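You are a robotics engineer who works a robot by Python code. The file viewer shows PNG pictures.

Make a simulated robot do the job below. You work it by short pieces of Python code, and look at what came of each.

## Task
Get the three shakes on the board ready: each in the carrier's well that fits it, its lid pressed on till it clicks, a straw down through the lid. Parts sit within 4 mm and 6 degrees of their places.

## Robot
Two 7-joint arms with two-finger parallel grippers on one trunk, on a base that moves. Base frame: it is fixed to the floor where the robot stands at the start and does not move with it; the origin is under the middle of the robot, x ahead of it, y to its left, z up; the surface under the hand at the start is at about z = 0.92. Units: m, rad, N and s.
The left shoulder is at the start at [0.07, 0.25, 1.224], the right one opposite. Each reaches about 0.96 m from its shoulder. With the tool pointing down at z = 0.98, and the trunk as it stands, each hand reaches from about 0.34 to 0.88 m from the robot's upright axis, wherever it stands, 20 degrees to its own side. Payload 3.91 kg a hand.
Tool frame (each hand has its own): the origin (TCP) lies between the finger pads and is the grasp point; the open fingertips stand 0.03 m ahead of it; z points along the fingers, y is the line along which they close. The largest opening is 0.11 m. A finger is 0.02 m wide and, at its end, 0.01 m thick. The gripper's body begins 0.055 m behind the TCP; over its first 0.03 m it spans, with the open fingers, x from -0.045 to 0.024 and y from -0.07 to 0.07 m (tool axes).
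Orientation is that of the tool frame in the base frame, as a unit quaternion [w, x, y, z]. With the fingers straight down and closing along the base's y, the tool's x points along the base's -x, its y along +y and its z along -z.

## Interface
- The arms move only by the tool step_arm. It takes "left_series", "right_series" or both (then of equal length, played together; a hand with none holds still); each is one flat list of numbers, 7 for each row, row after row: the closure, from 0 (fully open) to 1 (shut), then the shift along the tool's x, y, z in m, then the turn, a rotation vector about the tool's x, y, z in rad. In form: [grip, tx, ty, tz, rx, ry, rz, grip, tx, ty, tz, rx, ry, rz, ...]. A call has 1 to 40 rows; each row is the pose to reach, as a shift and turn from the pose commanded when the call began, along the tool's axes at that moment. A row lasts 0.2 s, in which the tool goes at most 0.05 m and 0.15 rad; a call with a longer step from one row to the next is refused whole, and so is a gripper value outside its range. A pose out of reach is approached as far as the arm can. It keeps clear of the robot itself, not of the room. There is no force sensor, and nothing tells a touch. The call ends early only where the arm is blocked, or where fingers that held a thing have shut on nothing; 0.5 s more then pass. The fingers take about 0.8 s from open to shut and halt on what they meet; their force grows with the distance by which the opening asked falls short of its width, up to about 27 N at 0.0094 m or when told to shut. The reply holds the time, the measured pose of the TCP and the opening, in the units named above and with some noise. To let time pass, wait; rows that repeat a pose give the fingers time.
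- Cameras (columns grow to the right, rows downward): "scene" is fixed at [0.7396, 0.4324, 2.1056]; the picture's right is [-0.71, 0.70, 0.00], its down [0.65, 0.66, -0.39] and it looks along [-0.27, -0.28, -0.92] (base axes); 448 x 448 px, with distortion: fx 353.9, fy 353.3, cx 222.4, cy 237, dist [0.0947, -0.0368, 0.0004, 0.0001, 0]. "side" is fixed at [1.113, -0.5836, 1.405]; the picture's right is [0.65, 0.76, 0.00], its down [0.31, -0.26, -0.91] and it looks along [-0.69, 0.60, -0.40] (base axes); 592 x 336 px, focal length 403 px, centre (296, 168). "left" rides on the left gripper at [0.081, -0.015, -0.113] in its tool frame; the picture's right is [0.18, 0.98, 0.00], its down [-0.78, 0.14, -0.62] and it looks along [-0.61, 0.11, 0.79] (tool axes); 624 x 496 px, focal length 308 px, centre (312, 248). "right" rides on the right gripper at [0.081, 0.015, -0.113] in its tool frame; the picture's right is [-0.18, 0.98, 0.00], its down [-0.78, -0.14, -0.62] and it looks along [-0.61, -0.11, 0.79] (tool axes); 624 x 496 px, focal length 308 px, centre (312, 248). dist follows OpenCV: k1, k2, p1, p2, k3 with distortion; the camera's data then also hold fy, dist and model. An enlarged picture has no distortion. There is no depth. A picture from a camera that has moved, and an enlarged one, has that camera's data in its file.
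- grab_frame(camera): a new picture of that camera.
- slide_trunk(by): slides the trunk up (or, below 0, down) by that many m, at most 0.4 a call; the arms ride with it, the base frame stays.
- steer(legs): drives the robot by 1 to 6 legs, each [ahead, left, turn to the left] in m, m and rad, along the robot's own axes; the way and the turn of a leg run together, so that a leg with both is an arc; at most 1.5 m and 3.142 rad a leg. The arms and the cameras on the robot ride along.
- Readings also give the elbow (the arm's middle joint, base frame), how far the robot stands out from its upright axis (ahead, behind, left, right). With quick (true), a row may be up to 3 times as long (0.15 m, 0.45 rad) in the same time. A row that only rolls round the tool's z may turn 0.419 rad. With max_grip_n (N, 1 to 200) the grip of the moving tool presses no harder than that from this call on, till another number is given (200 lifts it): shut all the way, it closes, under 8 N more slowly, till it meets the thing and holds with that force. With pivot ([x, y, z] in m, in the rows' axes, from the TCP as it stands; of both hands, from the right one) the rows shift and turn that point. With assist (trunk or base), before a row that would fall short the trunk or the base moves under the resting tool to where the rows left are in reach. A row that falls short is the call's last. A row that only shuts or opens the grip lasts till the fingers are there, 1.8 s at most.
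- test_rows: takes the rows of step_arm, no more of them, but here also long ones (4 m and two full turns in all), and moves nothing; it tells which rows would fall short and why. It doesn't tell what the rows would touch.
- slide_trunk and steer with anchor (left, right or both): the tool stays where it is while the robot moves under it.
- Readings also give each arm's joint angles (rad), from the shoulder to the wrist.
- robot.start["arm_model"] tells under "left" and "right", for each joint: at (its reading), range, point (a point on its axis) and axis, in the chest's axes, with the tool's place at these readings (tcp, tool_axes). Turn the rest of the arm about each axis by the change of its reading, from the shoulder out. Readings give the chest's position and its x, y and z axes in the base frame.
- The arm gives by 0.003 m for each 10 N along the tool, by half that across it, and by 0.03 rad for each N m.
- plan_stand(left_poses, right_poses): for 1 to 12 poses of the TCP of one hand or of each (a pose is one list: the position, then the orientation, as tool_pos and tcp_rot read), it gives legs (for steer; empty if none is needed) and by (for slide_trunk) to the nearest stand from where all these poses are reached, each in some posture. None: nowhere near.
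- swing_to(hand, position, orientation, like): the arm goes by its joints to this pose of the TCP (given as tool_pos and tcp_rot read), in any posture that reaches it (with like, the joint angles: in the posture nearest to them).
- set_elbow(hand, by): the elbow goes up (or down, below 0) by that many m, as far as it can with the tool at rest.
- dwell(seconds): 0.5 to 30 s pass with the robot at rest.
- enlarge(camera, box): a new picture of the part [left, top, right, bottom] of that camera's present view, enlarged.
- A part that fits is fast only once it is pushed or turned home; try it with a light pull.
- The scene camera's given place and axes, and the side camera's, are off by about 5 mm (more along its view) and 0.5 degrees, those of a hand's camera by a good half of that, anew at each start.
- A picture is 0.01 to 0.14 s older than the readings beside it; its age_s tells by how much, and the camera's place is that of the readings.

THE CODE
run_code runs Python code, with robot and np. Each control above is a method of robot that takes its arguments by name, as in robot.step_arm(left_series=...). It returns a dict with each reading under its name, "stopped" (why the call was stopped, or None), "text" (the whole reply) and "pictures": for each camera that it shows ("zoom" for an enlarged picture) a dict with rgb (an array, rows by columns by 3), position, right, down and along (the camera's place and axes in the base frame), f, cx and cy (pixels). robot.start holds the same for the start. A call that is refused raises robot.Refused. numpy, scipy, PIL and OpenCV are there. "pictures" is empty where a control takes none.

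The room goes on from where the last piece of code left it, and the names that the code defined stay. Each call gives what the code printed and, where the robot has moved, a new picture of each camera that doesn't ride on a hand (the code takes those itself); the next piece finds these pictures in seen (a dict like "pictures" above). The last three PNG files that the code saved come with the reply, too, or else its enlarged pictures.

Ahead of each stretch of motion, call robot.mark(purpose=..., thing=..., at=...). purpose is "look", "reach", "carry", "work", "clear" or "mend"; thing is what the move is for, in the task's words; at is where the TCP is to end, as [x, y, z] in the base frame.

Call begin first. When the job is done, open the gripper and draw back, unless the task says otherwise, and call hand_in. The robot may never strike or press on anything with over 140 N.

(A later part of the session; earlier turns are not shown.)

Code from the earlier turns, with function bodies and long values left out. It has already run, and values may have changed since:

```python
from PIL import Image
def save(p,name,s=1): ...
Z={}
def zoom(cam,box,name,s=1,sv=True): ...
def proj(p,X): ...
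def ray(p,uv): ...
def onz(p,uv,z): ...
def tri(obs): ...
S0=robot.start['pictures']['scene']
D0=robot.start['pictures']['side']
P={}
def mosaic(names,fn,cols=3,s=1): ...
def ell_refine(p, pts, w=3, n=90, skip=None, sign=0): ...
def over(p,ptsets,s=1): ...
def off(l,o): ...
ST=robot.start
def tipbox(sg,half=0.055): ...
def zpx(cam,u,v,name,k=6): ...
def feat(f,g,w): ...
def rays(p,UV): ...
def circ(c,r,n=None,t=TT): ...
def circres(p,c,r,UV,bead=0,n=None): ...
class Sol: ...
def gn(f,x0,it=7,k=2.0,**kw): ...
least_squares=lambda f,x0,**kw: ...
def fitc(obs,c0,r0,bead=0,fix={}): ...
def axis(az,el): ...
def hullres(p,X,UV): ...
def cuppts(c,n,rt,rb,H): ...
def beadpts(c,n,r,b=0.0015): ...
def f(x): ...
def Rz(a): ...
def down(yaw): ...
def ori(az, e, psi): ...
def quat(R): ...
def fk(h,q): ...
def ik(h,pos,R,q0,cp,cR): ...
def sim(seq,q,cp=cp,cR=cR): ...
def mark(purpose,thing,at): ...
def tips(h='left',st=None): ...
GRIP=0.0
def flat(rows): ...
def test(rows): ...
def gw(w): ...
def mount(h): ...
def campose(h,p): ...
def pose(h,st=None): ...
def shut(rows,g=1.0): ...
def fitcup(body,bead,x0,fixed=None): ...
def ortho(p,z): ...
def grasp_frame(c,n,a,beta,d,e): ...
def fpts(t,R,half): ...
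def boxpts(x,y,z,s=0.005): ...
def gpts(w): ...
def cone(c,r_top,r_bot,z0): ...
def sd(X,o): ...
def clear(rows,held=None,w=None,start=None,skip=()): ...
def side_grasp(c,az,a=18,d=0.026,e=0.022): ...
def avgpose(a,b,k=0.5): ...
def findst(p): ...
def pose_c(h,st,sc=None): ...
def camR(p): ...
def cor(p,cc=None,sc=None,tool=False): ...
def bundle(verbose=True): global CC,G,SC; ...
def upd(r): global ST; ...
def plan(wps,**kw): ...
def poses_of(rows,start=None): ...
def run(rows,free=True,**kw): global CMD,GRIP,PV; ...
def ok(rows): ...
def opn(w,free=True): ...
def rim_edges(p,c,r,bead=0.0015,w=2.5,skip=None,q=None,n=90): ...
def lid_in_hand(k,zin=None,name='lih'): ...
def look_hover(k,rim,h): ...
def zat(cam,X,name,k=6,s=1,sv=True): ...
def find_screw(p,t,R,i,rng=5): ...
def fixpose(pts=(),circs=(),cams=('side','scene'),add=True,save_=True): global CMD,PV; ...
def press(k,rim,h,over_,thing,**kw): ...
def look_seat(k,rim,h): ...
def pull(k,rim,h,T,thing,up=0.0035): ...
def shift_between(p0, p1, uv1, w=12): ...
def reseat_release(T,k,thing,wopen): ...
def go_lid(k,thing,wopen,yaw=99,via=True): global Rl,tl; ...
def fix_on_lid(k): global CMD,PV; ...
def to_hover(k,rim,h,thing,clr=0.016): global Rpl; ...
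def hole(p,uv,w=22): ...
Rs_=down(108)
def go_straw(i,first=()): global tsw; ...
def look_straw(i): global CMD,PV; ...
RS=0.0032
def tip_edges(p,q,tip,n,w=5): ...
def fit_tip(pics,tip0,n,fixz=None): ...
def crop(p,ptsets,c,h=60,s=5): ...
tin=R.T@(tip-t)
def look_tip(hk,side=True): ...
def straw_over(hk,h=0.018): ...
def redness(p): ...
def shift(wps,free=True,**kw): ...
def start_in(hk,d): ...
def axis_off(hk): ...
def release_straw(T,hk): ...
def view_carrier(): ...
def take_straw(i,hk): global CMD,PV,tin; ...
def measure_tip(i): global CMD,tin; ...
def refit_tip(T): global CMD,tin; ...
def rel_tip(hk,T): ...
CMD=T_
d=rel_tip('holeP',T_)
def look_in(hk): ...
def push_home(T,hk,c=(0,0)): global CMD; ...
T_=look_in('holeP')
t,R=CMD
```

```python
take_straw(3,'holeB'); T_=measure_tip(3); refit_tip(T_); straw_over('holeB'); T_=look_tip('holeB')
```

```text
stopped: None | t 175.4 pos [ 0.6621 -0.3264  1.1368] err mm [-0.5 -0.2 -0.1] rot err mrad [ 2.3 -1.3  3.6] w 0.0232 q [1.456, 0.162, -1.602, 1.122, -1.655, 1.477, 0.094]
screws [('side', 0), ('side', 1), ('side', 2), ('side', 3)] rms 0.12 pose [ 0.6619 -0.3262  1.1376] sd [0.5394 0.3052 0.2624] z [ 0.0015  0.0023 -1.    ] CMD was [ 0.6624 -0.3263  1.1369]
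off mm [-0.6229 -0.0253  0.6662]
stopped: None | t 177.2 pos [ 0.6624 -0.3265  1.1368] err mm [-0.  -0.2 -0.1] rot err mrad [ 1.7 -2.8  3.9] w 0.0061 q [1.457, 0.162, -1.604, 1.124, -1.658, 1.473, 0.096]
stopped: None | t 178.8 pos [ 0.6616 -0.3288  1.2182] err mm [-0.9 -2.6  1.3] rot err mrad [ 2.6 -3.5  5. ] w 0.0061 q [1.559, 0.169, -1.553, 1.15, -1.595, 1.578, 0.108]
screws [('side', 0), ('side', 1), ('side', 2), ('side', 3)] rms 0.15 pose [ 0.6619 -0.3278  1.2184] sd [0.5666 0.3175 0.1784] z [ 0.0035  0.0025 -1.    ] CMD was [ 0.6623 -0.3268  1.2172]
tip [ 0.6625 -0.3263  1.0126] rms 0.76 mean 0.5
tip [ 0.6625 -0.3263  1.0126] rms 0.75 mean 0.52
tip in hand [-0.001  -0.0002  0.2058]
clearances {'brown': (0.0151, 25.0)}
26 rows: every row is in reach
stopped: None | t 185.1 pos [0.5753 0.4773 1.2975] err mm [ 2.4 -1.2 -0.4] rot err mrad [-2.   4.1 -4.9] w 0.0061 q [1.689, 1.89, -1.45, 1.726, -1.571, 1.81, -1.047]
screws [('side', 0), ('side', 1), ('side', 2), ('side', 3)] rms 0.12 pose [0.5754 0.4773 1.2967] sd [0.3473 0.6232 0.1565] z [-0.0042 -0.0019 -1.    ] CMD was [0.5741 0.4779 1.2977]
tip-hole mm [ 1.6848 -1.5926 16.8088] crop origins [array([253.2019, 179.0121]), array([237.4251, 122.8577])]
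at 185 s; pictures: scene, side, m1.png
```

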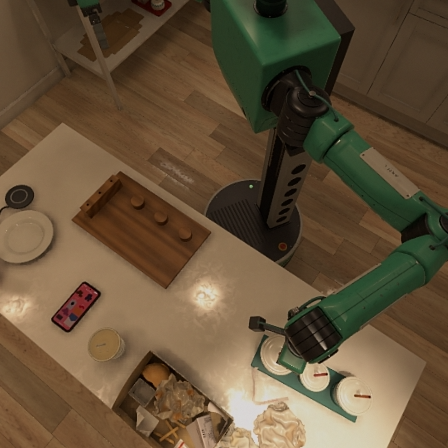

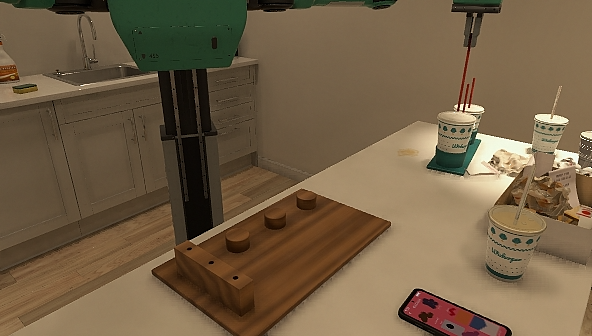

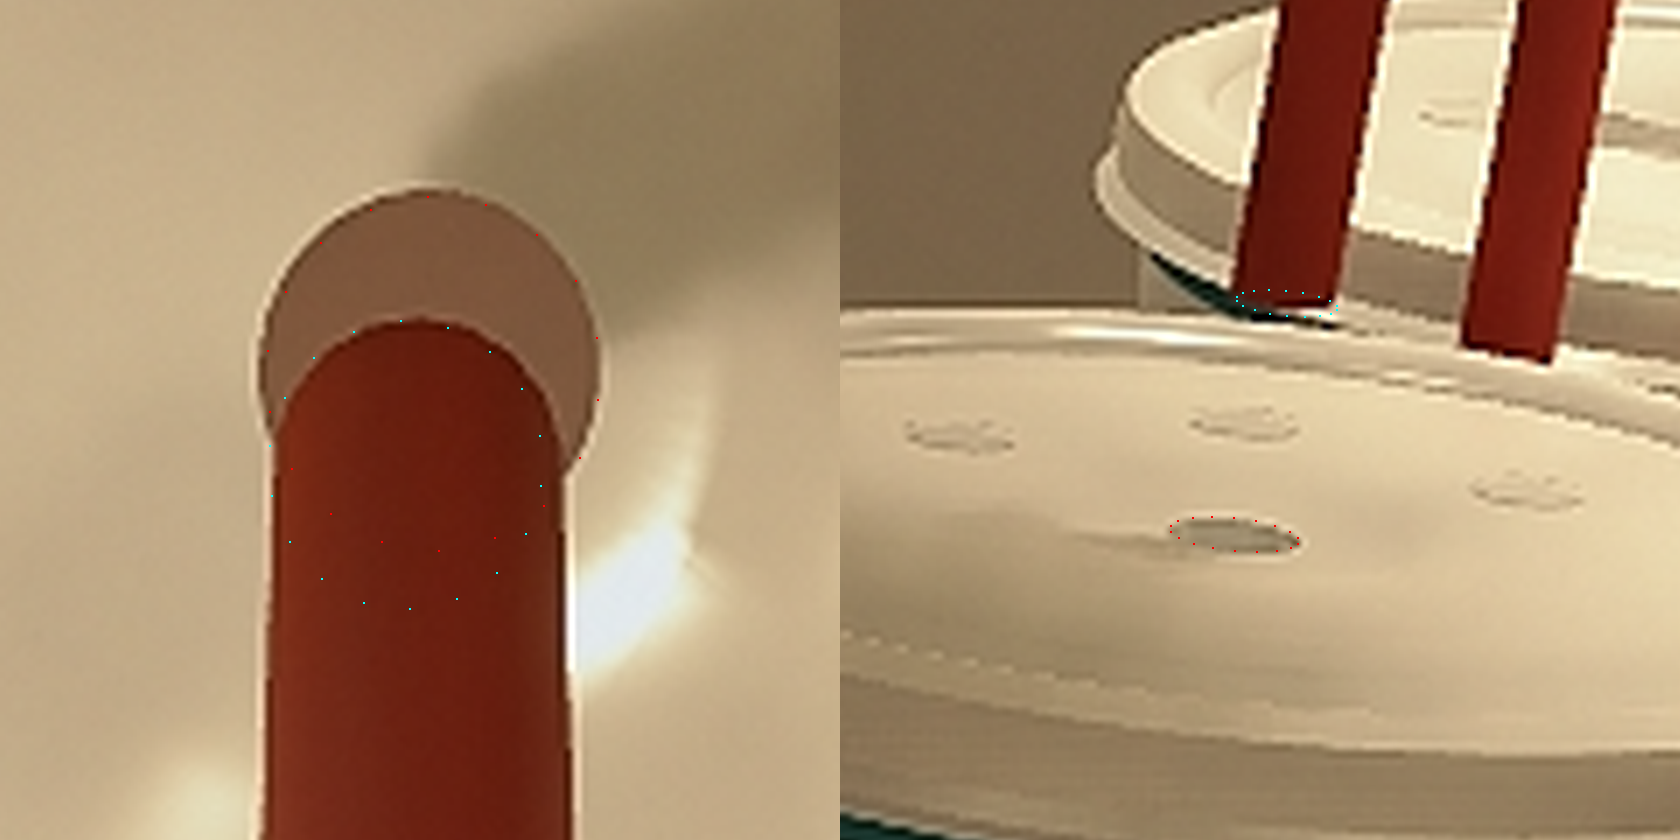

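```python
d=rel_tip('holeB',T_); assert np.abs(d[:2]-[.0013,-.0016]).max()<0.0006
CMD=T_; PV=0.05
shift([([-d[0],-d[1],-d[2]+0.003],0.12)]); T_=look_tip('holeB'); d=rel_tip('holeB',T_)
```

```text
tip [0.5742 0.4777 1.0909] rms 0.57 mean 0.6
measured tip-hole mm [ 1.3813 -1.8477 16.8119] edge pts 55 rms 0.25 -0.19
stopped: None | t 186.1 pos [0.5735 0.4804 1.2839] err mm [-0.5  1.2  1. ] rot err mrad [1.1 2.7 1.5] w 0.0061 q [1.676, 1.906, -1.477, 1.731, -1.573, 1.772, -1.056]
screws [('side', 0), ('side', 1), ('side', 2), ('side', 3)] rms 0.17 pose [0.5731 0.4802 1.2827] sd [0.3506 0.6274 0.1607] z [-0.0069 -0.0008 -1.    ] CMD was [0.5739 0.4793 1.283 ]
tip-hole mm [-1.1203  1.491   2.8089] crop origins [array([245.4625, 181.8952]), array([240.8347, 109.4996])]
tip [0.5714 0.4808 1.0769] rms 0.56 mean 0.59
measured tip-hole mm [-1.1039  1.2772  2.8119] edge pts 59 rms 0.24 -0.21
at 186 s; pictures: scene, side, m1.png
```

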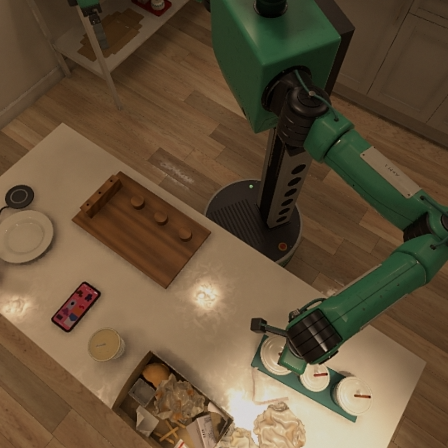

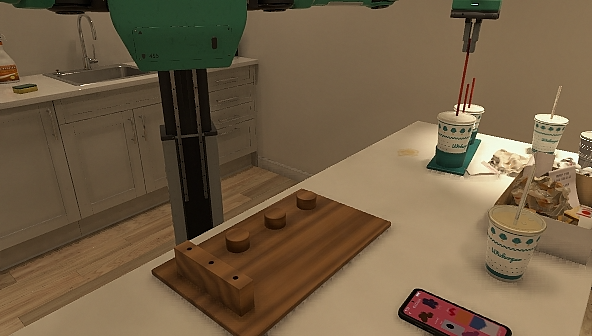

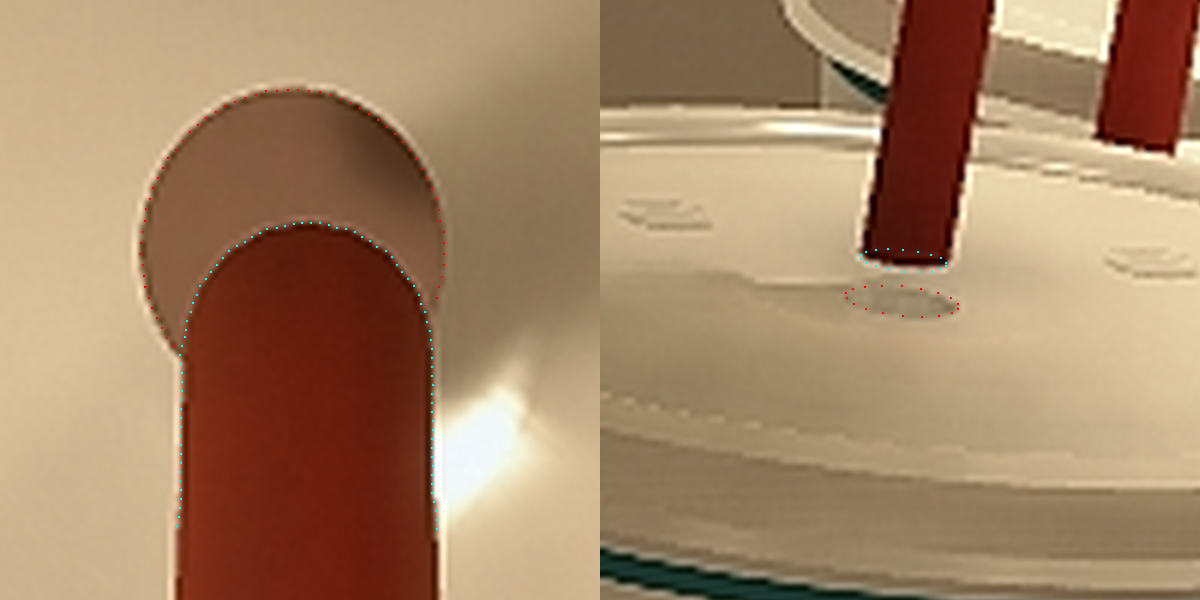

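```python
shift([([-0.9*d[0],-0.9*d[1],-0.0012],0.03)]); T_=look_tip('holeB'); d=rel_tip('holeB',T_)
if np.linalg.norm(d[:2])<0.0008:
    start_in('holeB',d*[.8,.8,1]); T_=look_in('holeB')
```

```text
stopped: None | t 186.7 pos [0.574  0.4797 1.2813] err mm [-0.9  1.5 -0.5] rot err mrad [0.5 1.  0.5] w 0.0061 q [1.674, 1.904, -1.478, 1.733, -1.571, 1.766, -1.052]
screws [('side', 0), ('side', 1), ('side', 2), ('side', 3)] rms 0.08 pose [0.5737 0.4795 1.2813] sd [0.3493 0.6253 0.1596] z [-0.0055 -0.0013 -1.    ] CMD was [0.5748 0.4783 1.2818]
tip-hole mm [-0.2555  0.7593  1.4156] crop origins [array([251.5618, 180.7442]), array([240.7165, 107.6671])]
tip [0.5723 0.4801 1.0755] rms 0.59 mean 0.63
measured tip-hole mm [-0.2135  0.0972  1.4188] edge pts 55 rms 0.21 -0.15
stopped: None | t 187.8 pos [0.5738 0.48   1.2681] err mm [-1.1  1.8 -0.3] rot err mrad [0.2 0.6 0.4] w 0.0061 q [1.66, 1.911, -1.503, 1.738, -1.573, 1.728, -1.054]
screws [('side', 0), ('side', 1), ('side', 2), ('side', 3)] rms 0.12 pose [0.5734 0.4799 1.2682] sd [0.3508 0.6269 0.163 ] z [-0.0051 -0.0015 -1.    ] CMD was [0.5748 0.4785 1.2683]
tip z if no slip 1.0624279108673502 axis at hole mm [-0.4022  1.0096  0.    ]
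at 188 s; pictures: scene, side, m1.png
```

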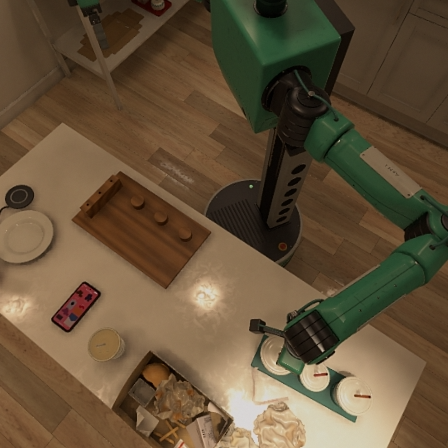

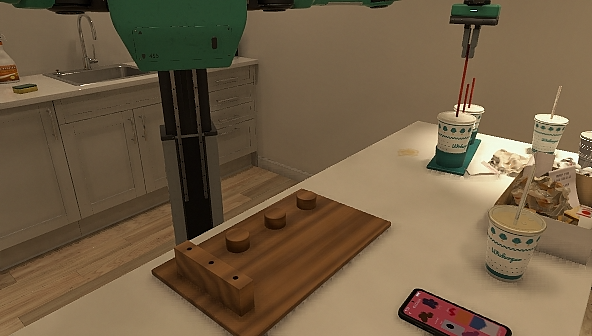

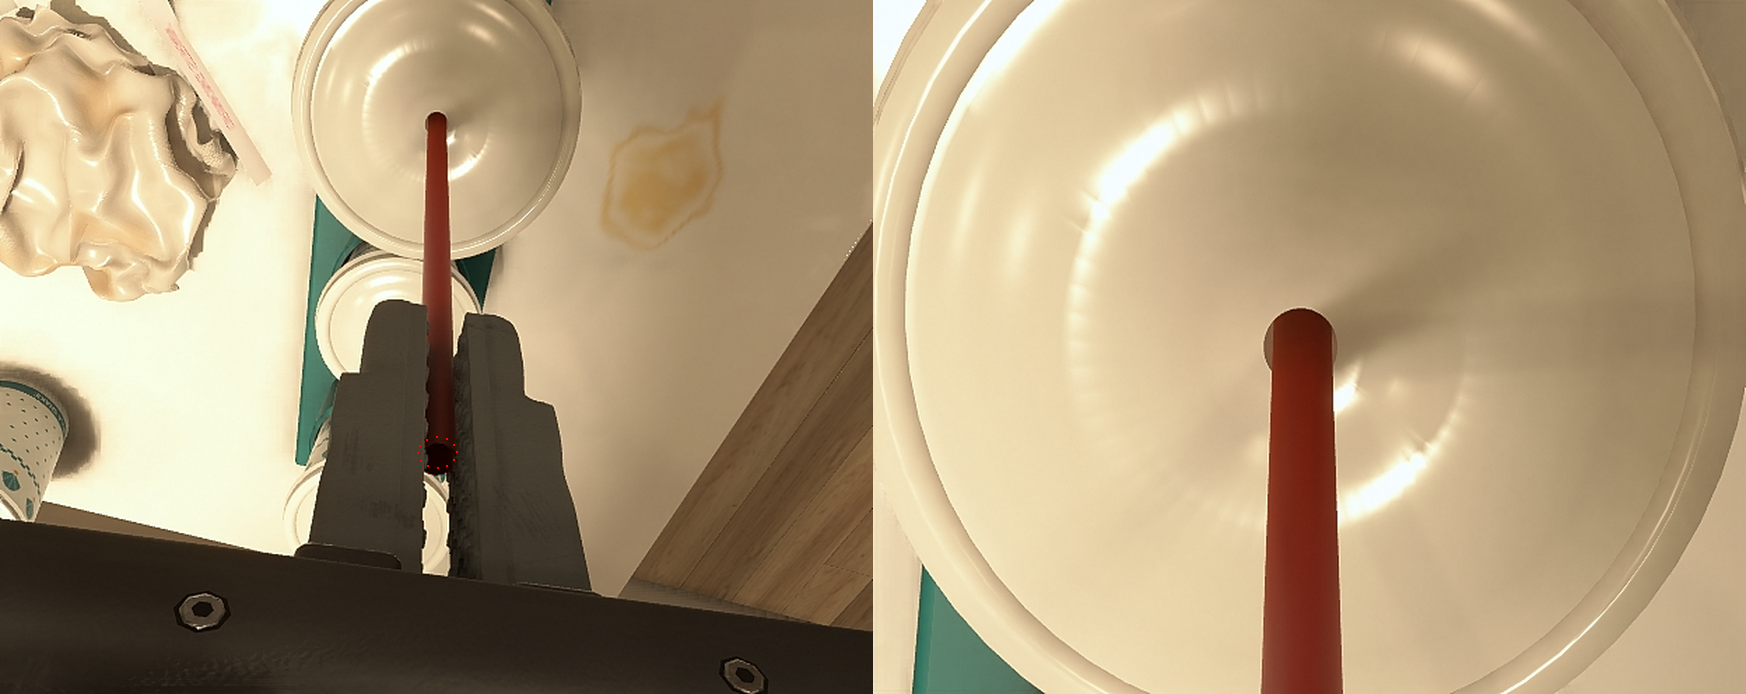

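```python
push_home(T_,'holeB',(0.0002,-0.0003)); T_=look_in('holeB')
```

```text
clearances {'brown': (0.0302, 11.0)}
stopped: None | t 190.5 pos [0.573  0.4775 1.1425] err mm [-0.5 -1.9  5.2] rot err mrad [ 1.2 -2.8  0.1] w 0.0061 q [1.613, 1.901, -1.801, 1.724, -1.613, 1.386, -1.052]
screws [('side', 0), ('side', 1), ('side', 2), ('side', 3)] rms 0.13 pose [0.5729 0.4775 1.1422] sd [0.3493 0.6163 0.205 ] z [-0.0023 -0.0004 -1.    ] CMD was [0.5735 0.4795 1.1373]
tip z if no slip 0.9363966874124691 axis at hole mm [ 0.0123 -1.7478  0.    ]
at 191 s; pictures: scene, side, m1.png
```

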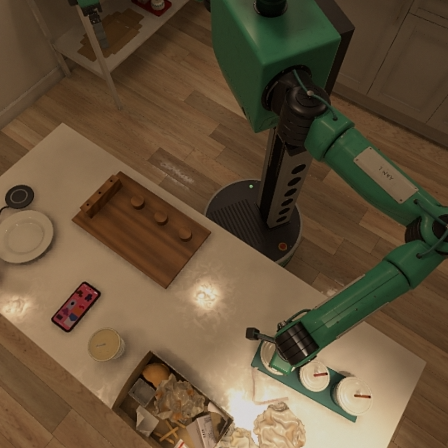

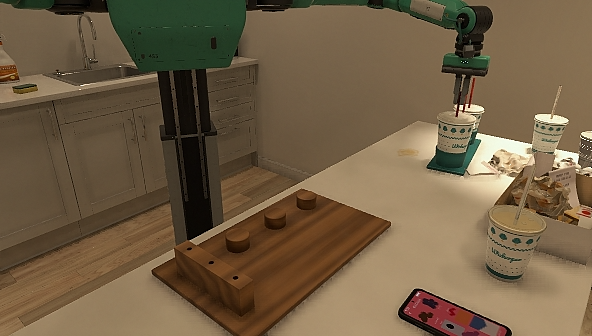

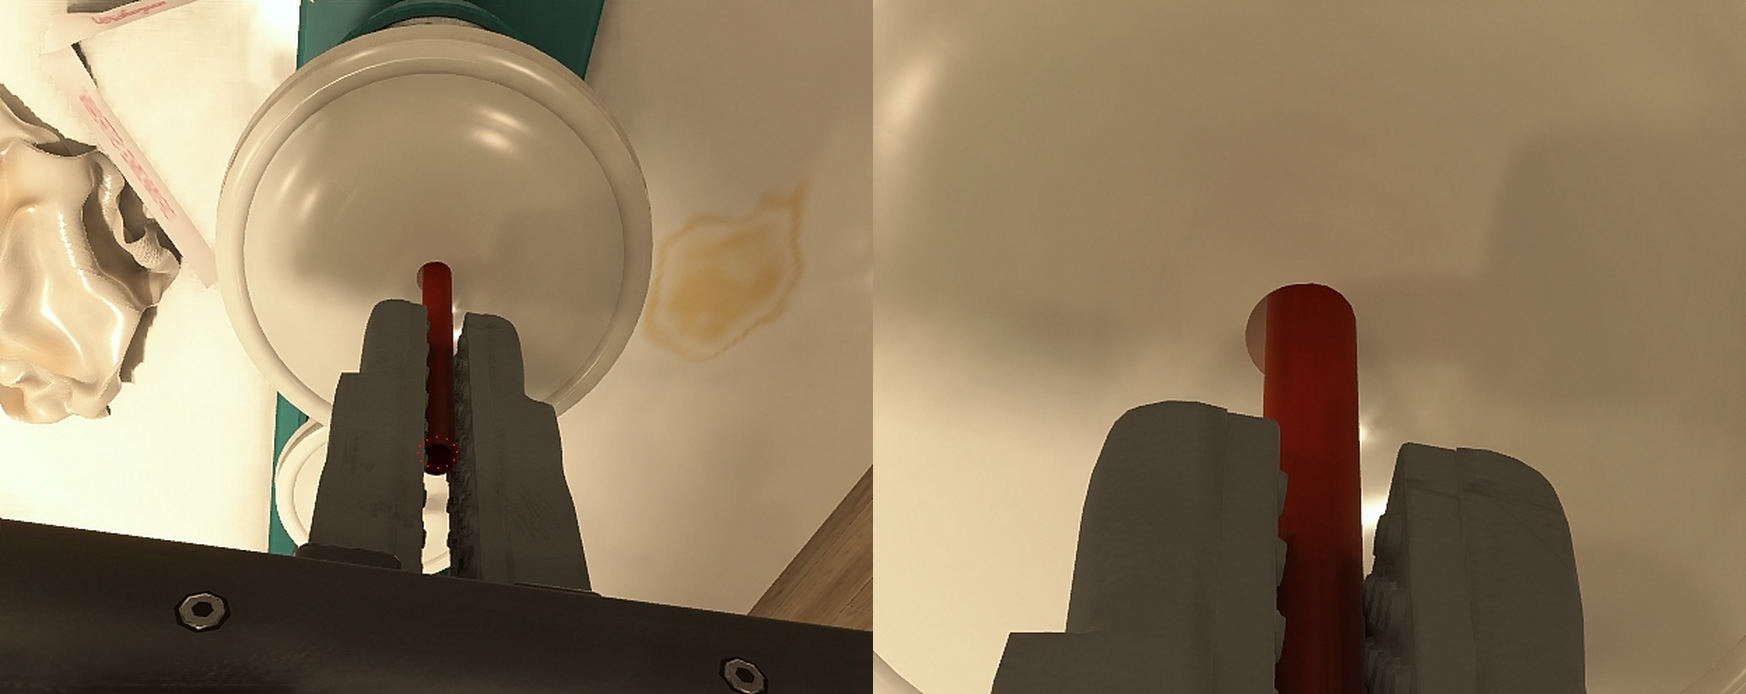

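```python
release_straw(T_,'holeB'); assert ST['left_gripper_width']>0.02
t,R=CMD; end=np.array([.56,.20,1.25]); rows=plan([(t+[0,0,0.05],Rs_,GRIP,0.6),([.568,.41,1.23],Rs_,gw(.08)),(end,Rs_,0)],ramp=3); clear(rows); ok(rows)
mark('clear','straw',end); run(rows); view_carrier()
f0=Z['f']; f0['cam']='scene'; f1=zoom('scene',[245,315,375,445],'f1',1,False); mosaic(['f','f1'],'m1.png',2,2)
S3=robot.grab_frame(camera='scene')['pictures']['scene']; D3=robot.grab_frame(camera='side')['pictures']['side']
mosaic([Image.fromarray(s['rgb']) for s in(S0,S3,D0,D3)],'m3.png',2,1.5)
```

```text
stopped: None | t 191.5 pos [0.5721 0.4782 1.1408] err mm [-1.4 -1.3 -0.4] rot err mrad [-0.3 -2.2  1.5] w 0.0261 q [1.611, 1.906, -1.799, 1.73, -1.613, 1.386, -1.052]
clearances {'sholeB': (0.0088, 0.0)}
12 rows: every row is in reach
stopped: None | t 195.0 pos [0.5628 0.2016 1.2483] err mm [ 2.8  1.6 -1.7] rot err mrad [-2.9 -0.6  3.5] w 0.1097 q [1.641, 1.571, -1.553, 2.178, -1.522, 1.637, -0.264]
at 195 s; pictures: scene, side, m2.png, m1.png, m3.png
```

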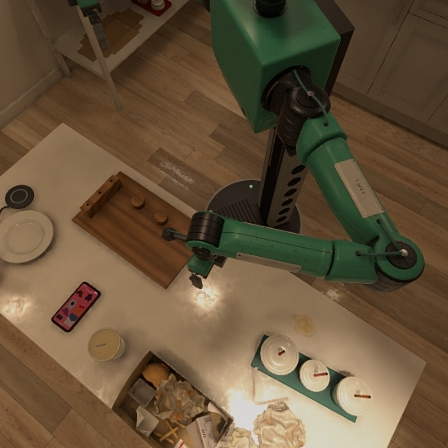

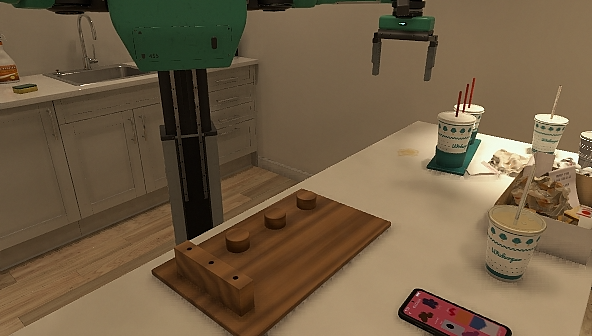

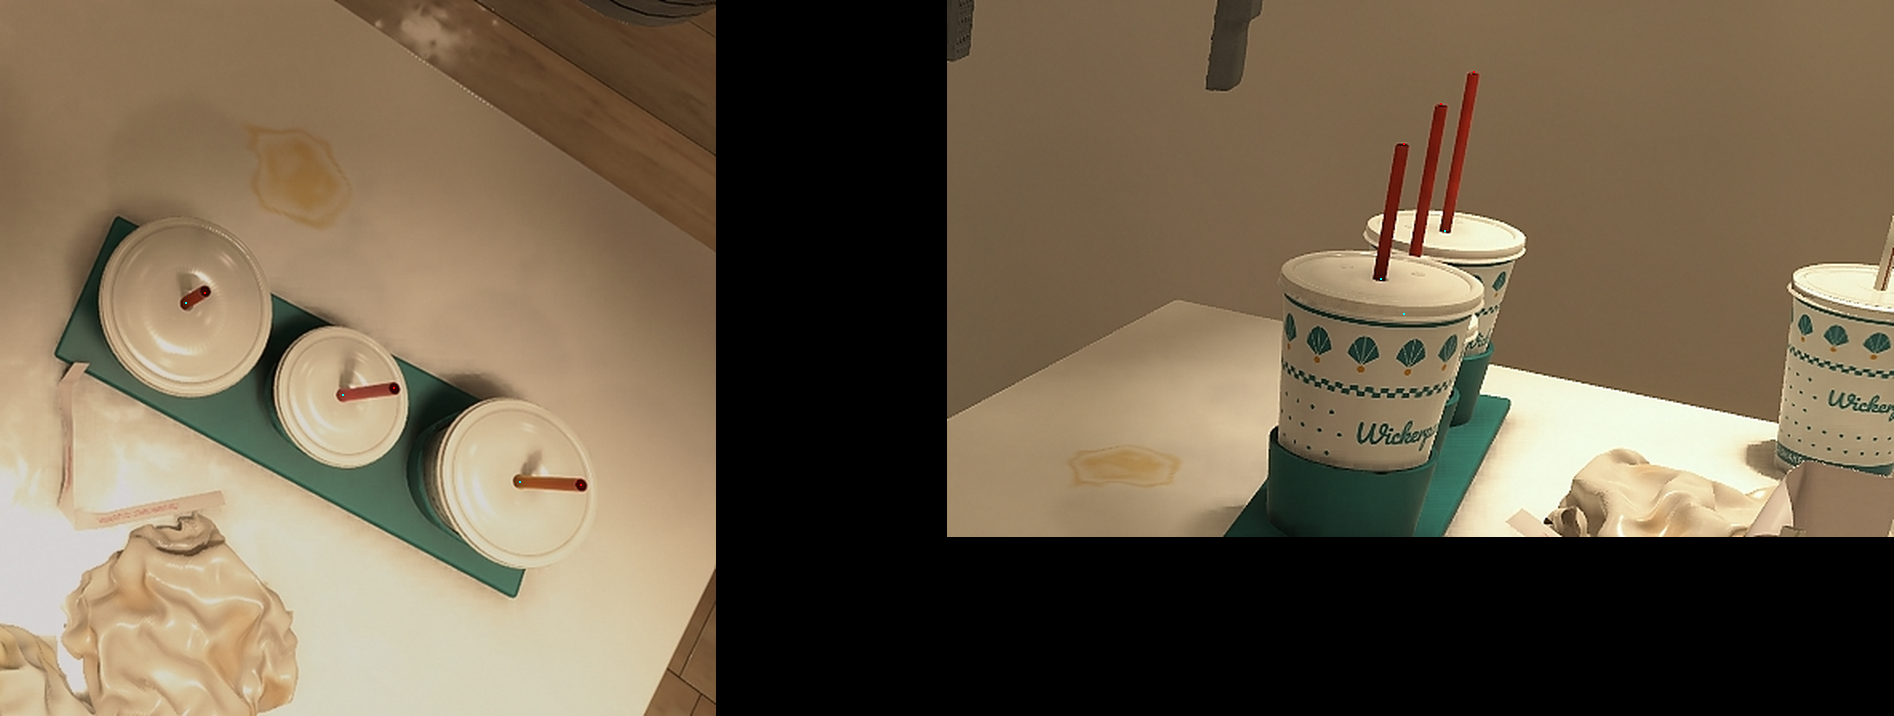

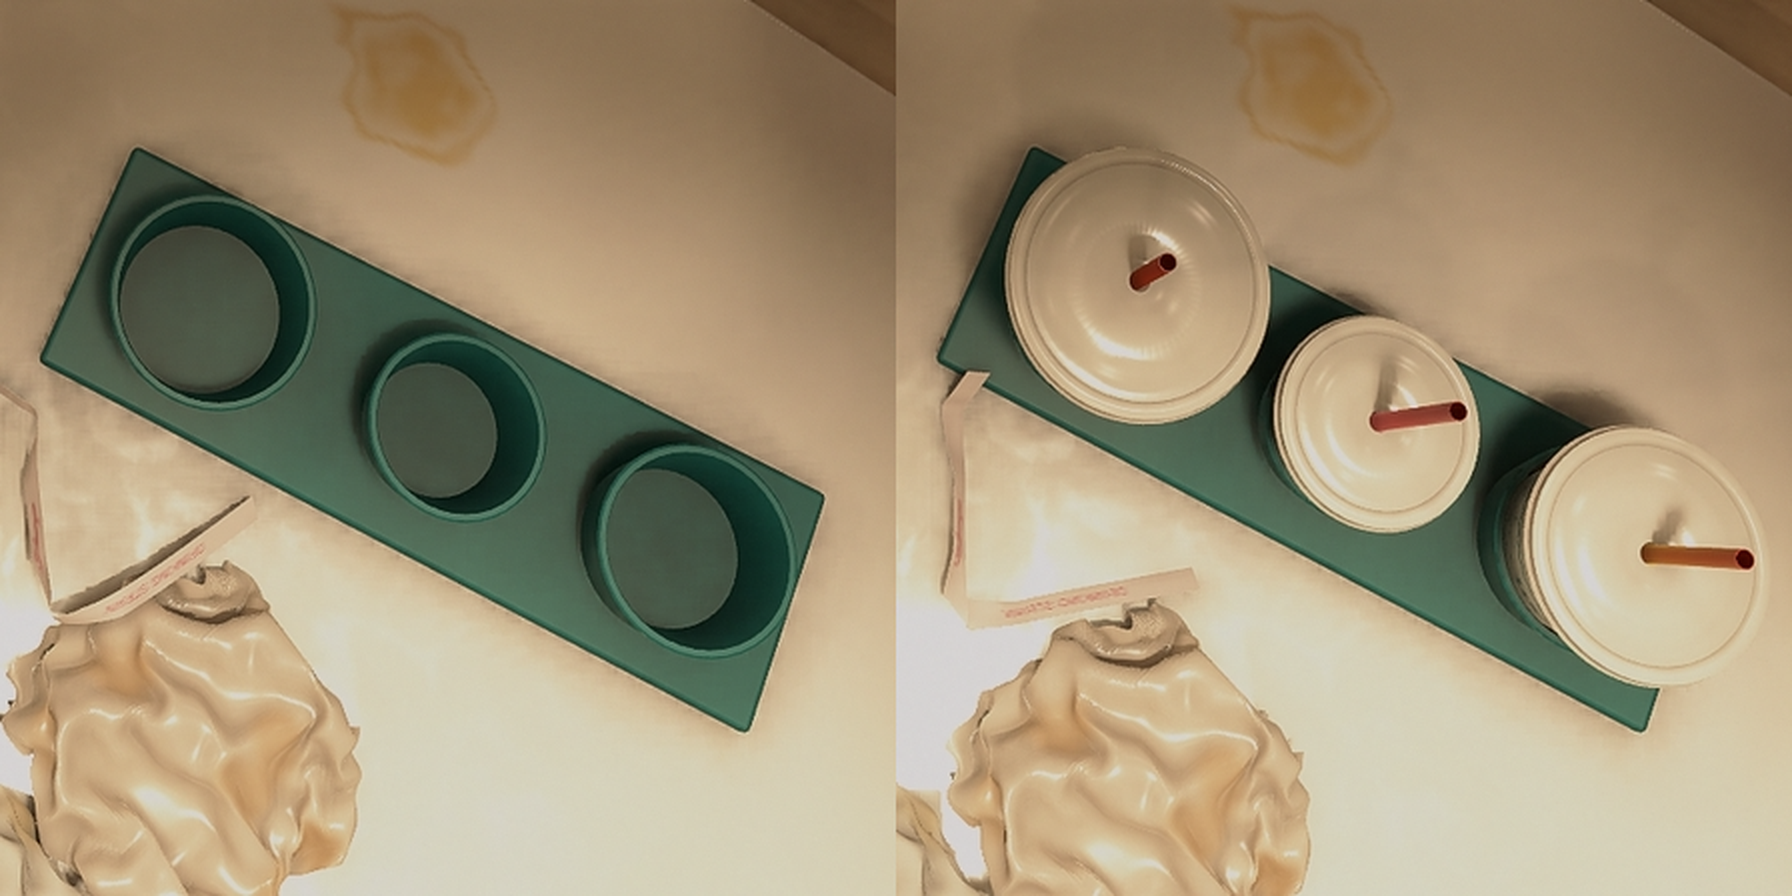

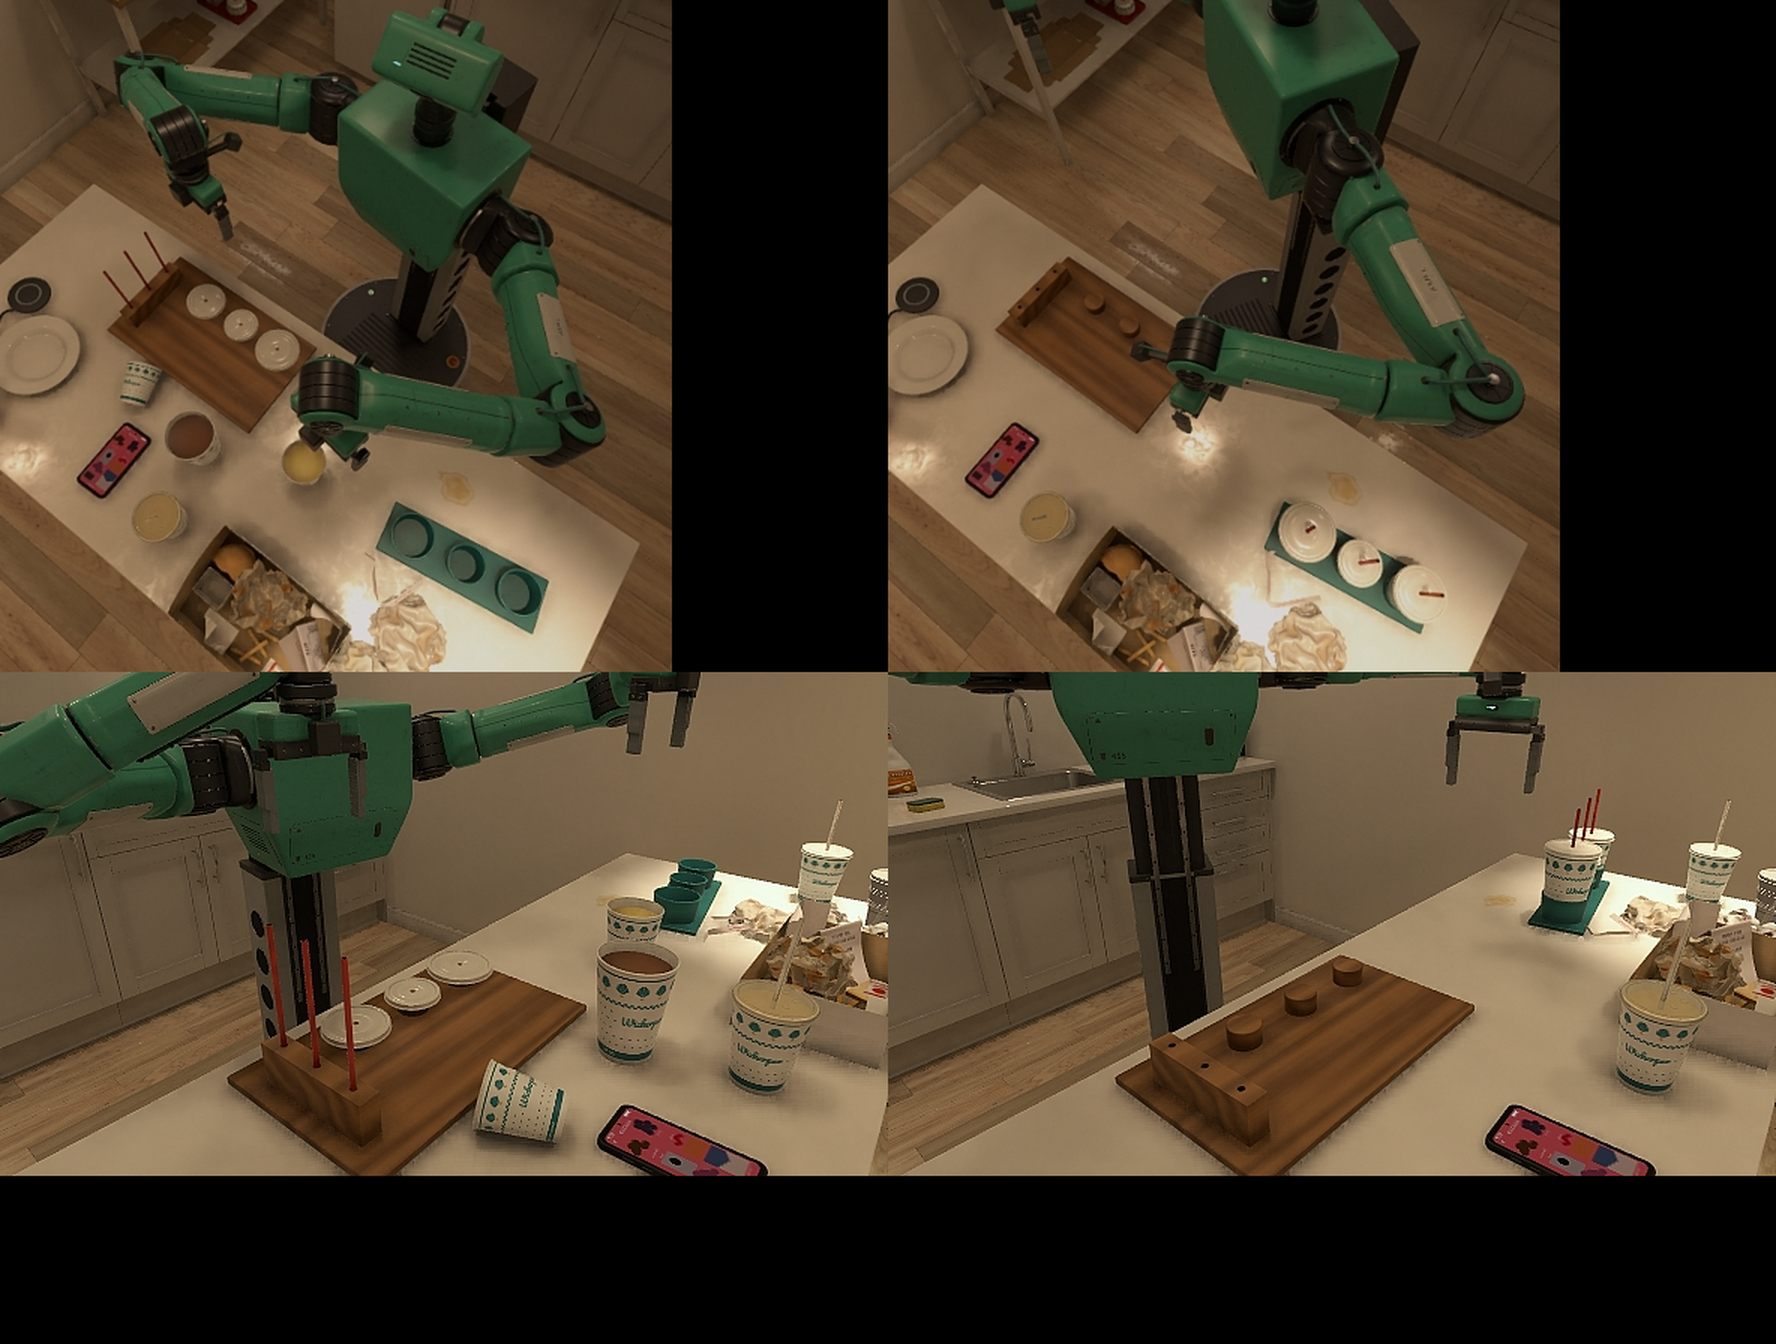

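```python
from PIL import Image
a=robot.grab_frame(camera='scene')['pictures']['scene']
b=robot.grab_frame(camera='side')['pictures']['side']
c=robot.grab_frame(camera='left')
print(c['text'][:1500])
c=c['pictures']['left']
Image.fromarray(a['rgb']).resize((896,896),Image.LANCZOS).save('fin_scene.png')
Image.fromarray(b['rgb']).resize((1184,672),Image.LANCZOS).save('fin_side.png')
Image.fromarray(c['rgb']).save('fin_left.png')
print(list(Z.keys()))
import inspect
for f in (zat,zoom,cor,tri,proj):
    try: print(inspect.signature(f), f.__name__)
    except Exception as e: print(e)
```

```text
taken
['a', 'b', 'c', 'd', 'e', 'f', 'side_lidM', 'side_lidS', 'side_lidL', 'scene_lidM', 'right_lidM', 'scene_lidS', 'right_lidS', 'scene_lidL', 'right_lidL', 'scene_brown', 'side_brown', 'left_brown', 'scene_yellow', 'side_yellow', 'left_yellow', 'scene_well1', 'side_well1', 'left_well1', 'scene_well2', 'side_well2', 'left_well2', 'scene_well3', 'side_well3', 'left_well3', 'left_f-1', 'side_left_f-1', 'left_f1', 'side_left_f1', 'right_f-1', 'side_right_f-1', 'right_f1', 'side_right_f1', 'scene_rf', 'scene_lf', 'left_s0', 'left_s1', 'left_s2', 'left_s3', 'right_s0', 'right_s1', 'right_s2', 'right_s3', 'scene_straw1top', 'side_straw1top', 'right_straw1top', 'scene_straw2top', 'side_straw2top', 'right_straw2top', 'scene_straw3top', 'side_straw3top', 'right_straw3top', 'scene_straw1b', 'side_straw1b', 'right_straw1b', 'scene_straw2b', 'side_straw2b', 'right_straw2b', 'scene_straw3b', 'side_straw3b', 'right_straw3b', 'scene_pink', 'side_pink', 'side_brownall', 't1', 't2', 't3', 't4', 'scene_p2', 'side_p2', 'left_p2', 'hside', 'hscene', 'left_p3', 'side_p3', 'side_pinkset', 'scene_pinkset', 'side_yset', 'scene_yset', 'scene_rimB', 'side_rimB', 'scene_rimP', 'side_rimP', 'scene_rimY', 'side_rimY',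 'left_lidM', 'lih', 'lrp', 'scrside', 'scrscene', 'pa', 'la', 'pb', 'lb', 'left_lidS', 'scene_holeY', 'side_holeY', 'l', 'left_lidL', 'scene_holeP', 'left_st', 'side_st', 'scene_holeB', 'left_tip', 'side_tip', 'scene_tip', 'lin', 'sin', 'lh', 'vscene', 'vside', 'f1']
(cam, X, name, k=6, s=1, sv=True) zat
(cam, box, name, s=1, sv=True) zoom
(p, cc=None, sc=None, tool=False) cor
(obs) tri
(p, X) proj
at 195 s; pictures: fin_scene.png, fin_side.png, fin_left.png
```

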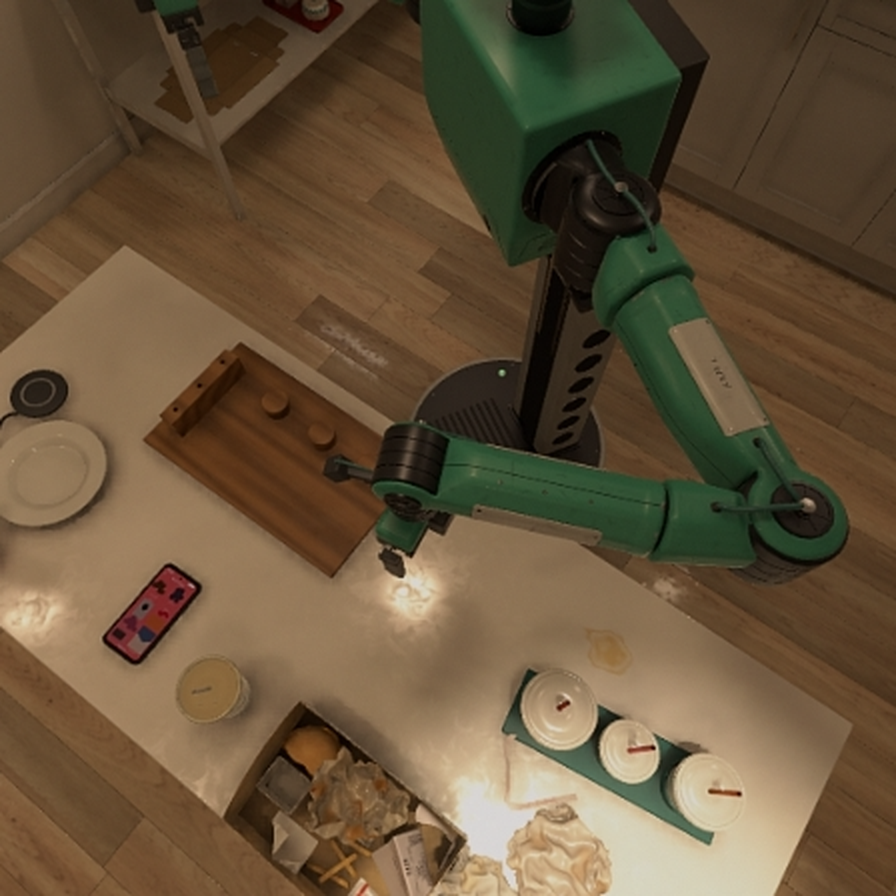

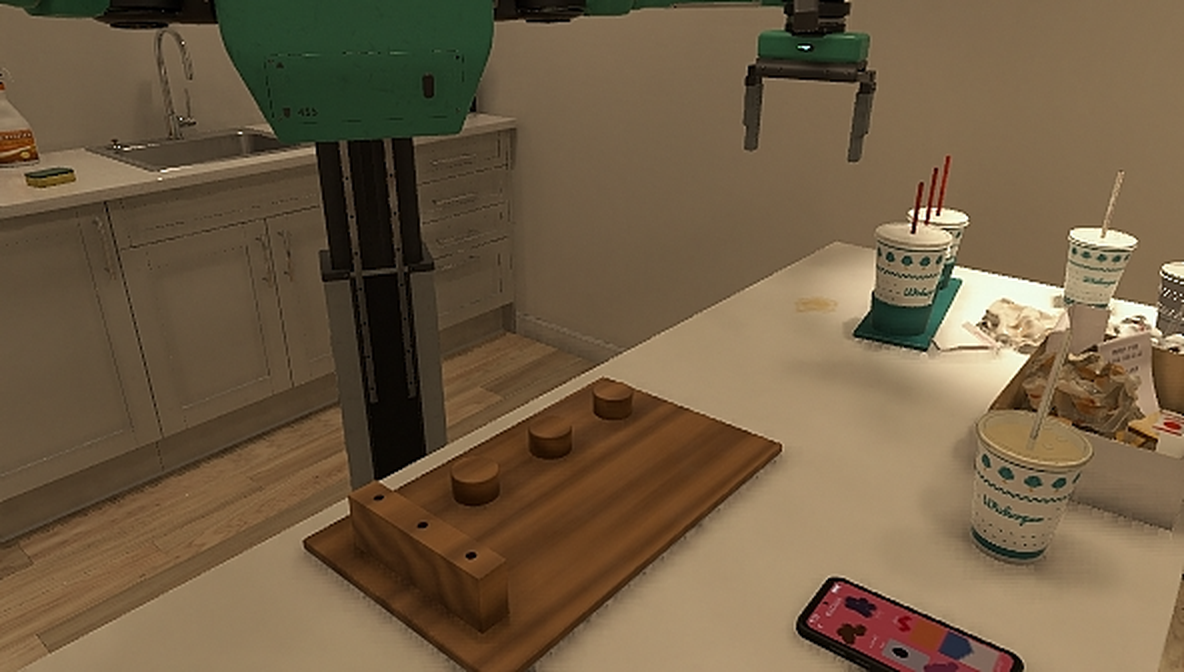

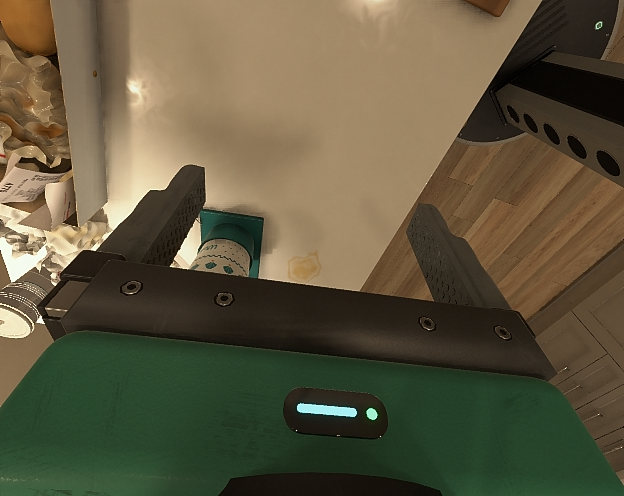

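```python
import cv2
def show(p): print({k:(np.round(v,3) if k!='rgb' else v.shape) for k,v in p.items() if k in('rgb','f','cx','cy','position')})
for k in ['a','b','c','d','e','f','scene_well1','side_well1','f1','scene_pink','side_pink']:
    print(k); show(Z[k])
W=np.array([0.66,0.52,0.925])
zs=zat('scene',W,'wr_scene',k=6,sv=False); zd=zat('side',W,'wr_side',k=6,sv=False)
zs=Z.get('wr_scene',zs); zd=Z.get('wr_side',zd)
show(zs); show(zd)
S0=robot.start['pictures']
def crop(p,X,h,out=600):
    u=np.array(proj(p,X)).ravel()[:2]
    s=out/(2*h)
    M=np.array([[s,0,out/2-s*u[0]],[0,s,out/2-s*u[1]]])
    return cv2.warpAffine(p['rgb'],M,(out,out),flags=cv2.INTER_CUBIC)
def hh(p,X,r=0.11): return p['f']*r/np.linalg.norm(np.array(p['position'])-X)
rows=[]
for k in ['a','b','c','d','e','f','scene_well1','side_well1']:
    print(k,np.round(proj(Z[k],W),0))
top=np.hstack([crop(Z['f'],W,hh(Z['f'],W)),crop(Z['scene_well1'],W,hh(Z['scene_well1'],W)),crop(zs,W,hh(zs,W))])
bot=np.hstack([crop(S0['side'],W,hh(S0['side'],W)),crop(Z['side_well1'],W,hh(Z['side_well1'],W)),crop(zd,W,hh(zd,W))])
Image.fromarray(np.vstack([top,bot])).save('wr.png')
```

```text
a
{'position': array([ 1.113, -0.584,  1.405]), 'f': np.float64(2416.6), 'cx': np.float64(-662.8), 'cy': np.float64(472.2), 'rgb': (336, 592, 3)}
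b
{'position': array([0.74 , 0.432, 2.106]), 'f': np.float64(1593.9), 'cx': np.float64(504.4), 'cy': np.float64(316.3), 'rgb': (448, 448, 3)}
c
{'position': array([ 1.113, -0.584,  1.405]), 'f': np.float64(1127.7), 'cx': np.float64(-236.8), 'cy': np.float64(-5.6), 'rgb': (336, 592, 3)}
d
{'position': array([0.74 , 0.432, 2.106]), 'f': np.float64(1992.4), 'cx': np.float64(930.3), 'cy': np.float64(123.5), 'rgb': (448, 448, 3)}
e
{'position': array([0.74 , 0.432, 2.106]), 'f': np.float64(1763.7), 'cx': np.float64(532.5), 'cy': np.float64(308.5), 'rgb': (448, 448, 3)}
f
{'position': array([0.74 , 0.432, 2.106]), 'f': np.float64(1241.5), 'cx': np.float64(-77.1), 'cy': np.float64(-265.9), 'rgb': (448, 448, 3)}
scene_well1
{'position': array([0.74 , 0.432, 2.106]), 'f': np.float64(2143.6), 'cx': np.float64(-86.6), 'cy': np.float64(-493.4), 'rgb': (448, 448, 3)}
side_well1
{'position': array([ 1.113, -0.584,  1.405]), 'f': np.float64(2415.8), 'cx': np.float64(-629.8), 'cy': np.float64(287.4), 'rgb': (336, 592, 3)}
f1
{'position': array([0.74 , 0.432, 2.106]), 'f': np.float64(1241.5), 'cx': np.float64(-77.1), 'cy': np.float64(-265.9), 'rgb': (448, 448, 3)}
scene_pink
{'position': array([0.74 , 0.432, 2.106]), 'f': np.float64(2134.1), 'cx': np.float64(960.9), 'cy': np.float64(167.7), 'rgb': (448, 448, 3)}
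side_pink
{'position': array([ 1.113, -0.584,  1.405]), 'f': np.float64(1811.6), 'cx': np.float64(185.3), 'cy': np.float64(-335.6), 'rgb': (336, 592, 3)}
{'position': array([0.74 , 0.432, 2.106]), 'f': np.float64(2153.2), 'cx': np.float64(-11.1), 'cy': np.float64(-693.5), 'rgb': (448, 448, 3)}
{'position': array([ 1.113, -0.584,  1.405]), 'f': np.float64(2415.8), 'cx': np.float64(-825.3), 'cy': np.float64(150.6), 'rgb': (336, 592, 3)}
a [[459. 490.]]
b [[678. 997.]]
c [[287.   3.]]
d [[1147.  975.]]
e [[ 724. 1062.]]
f [[ 58. 264.]]
scene_well1 [[147. 422.]]
side_well1 [[492. 305.]]
at 195 s; pictures: wr.png
```

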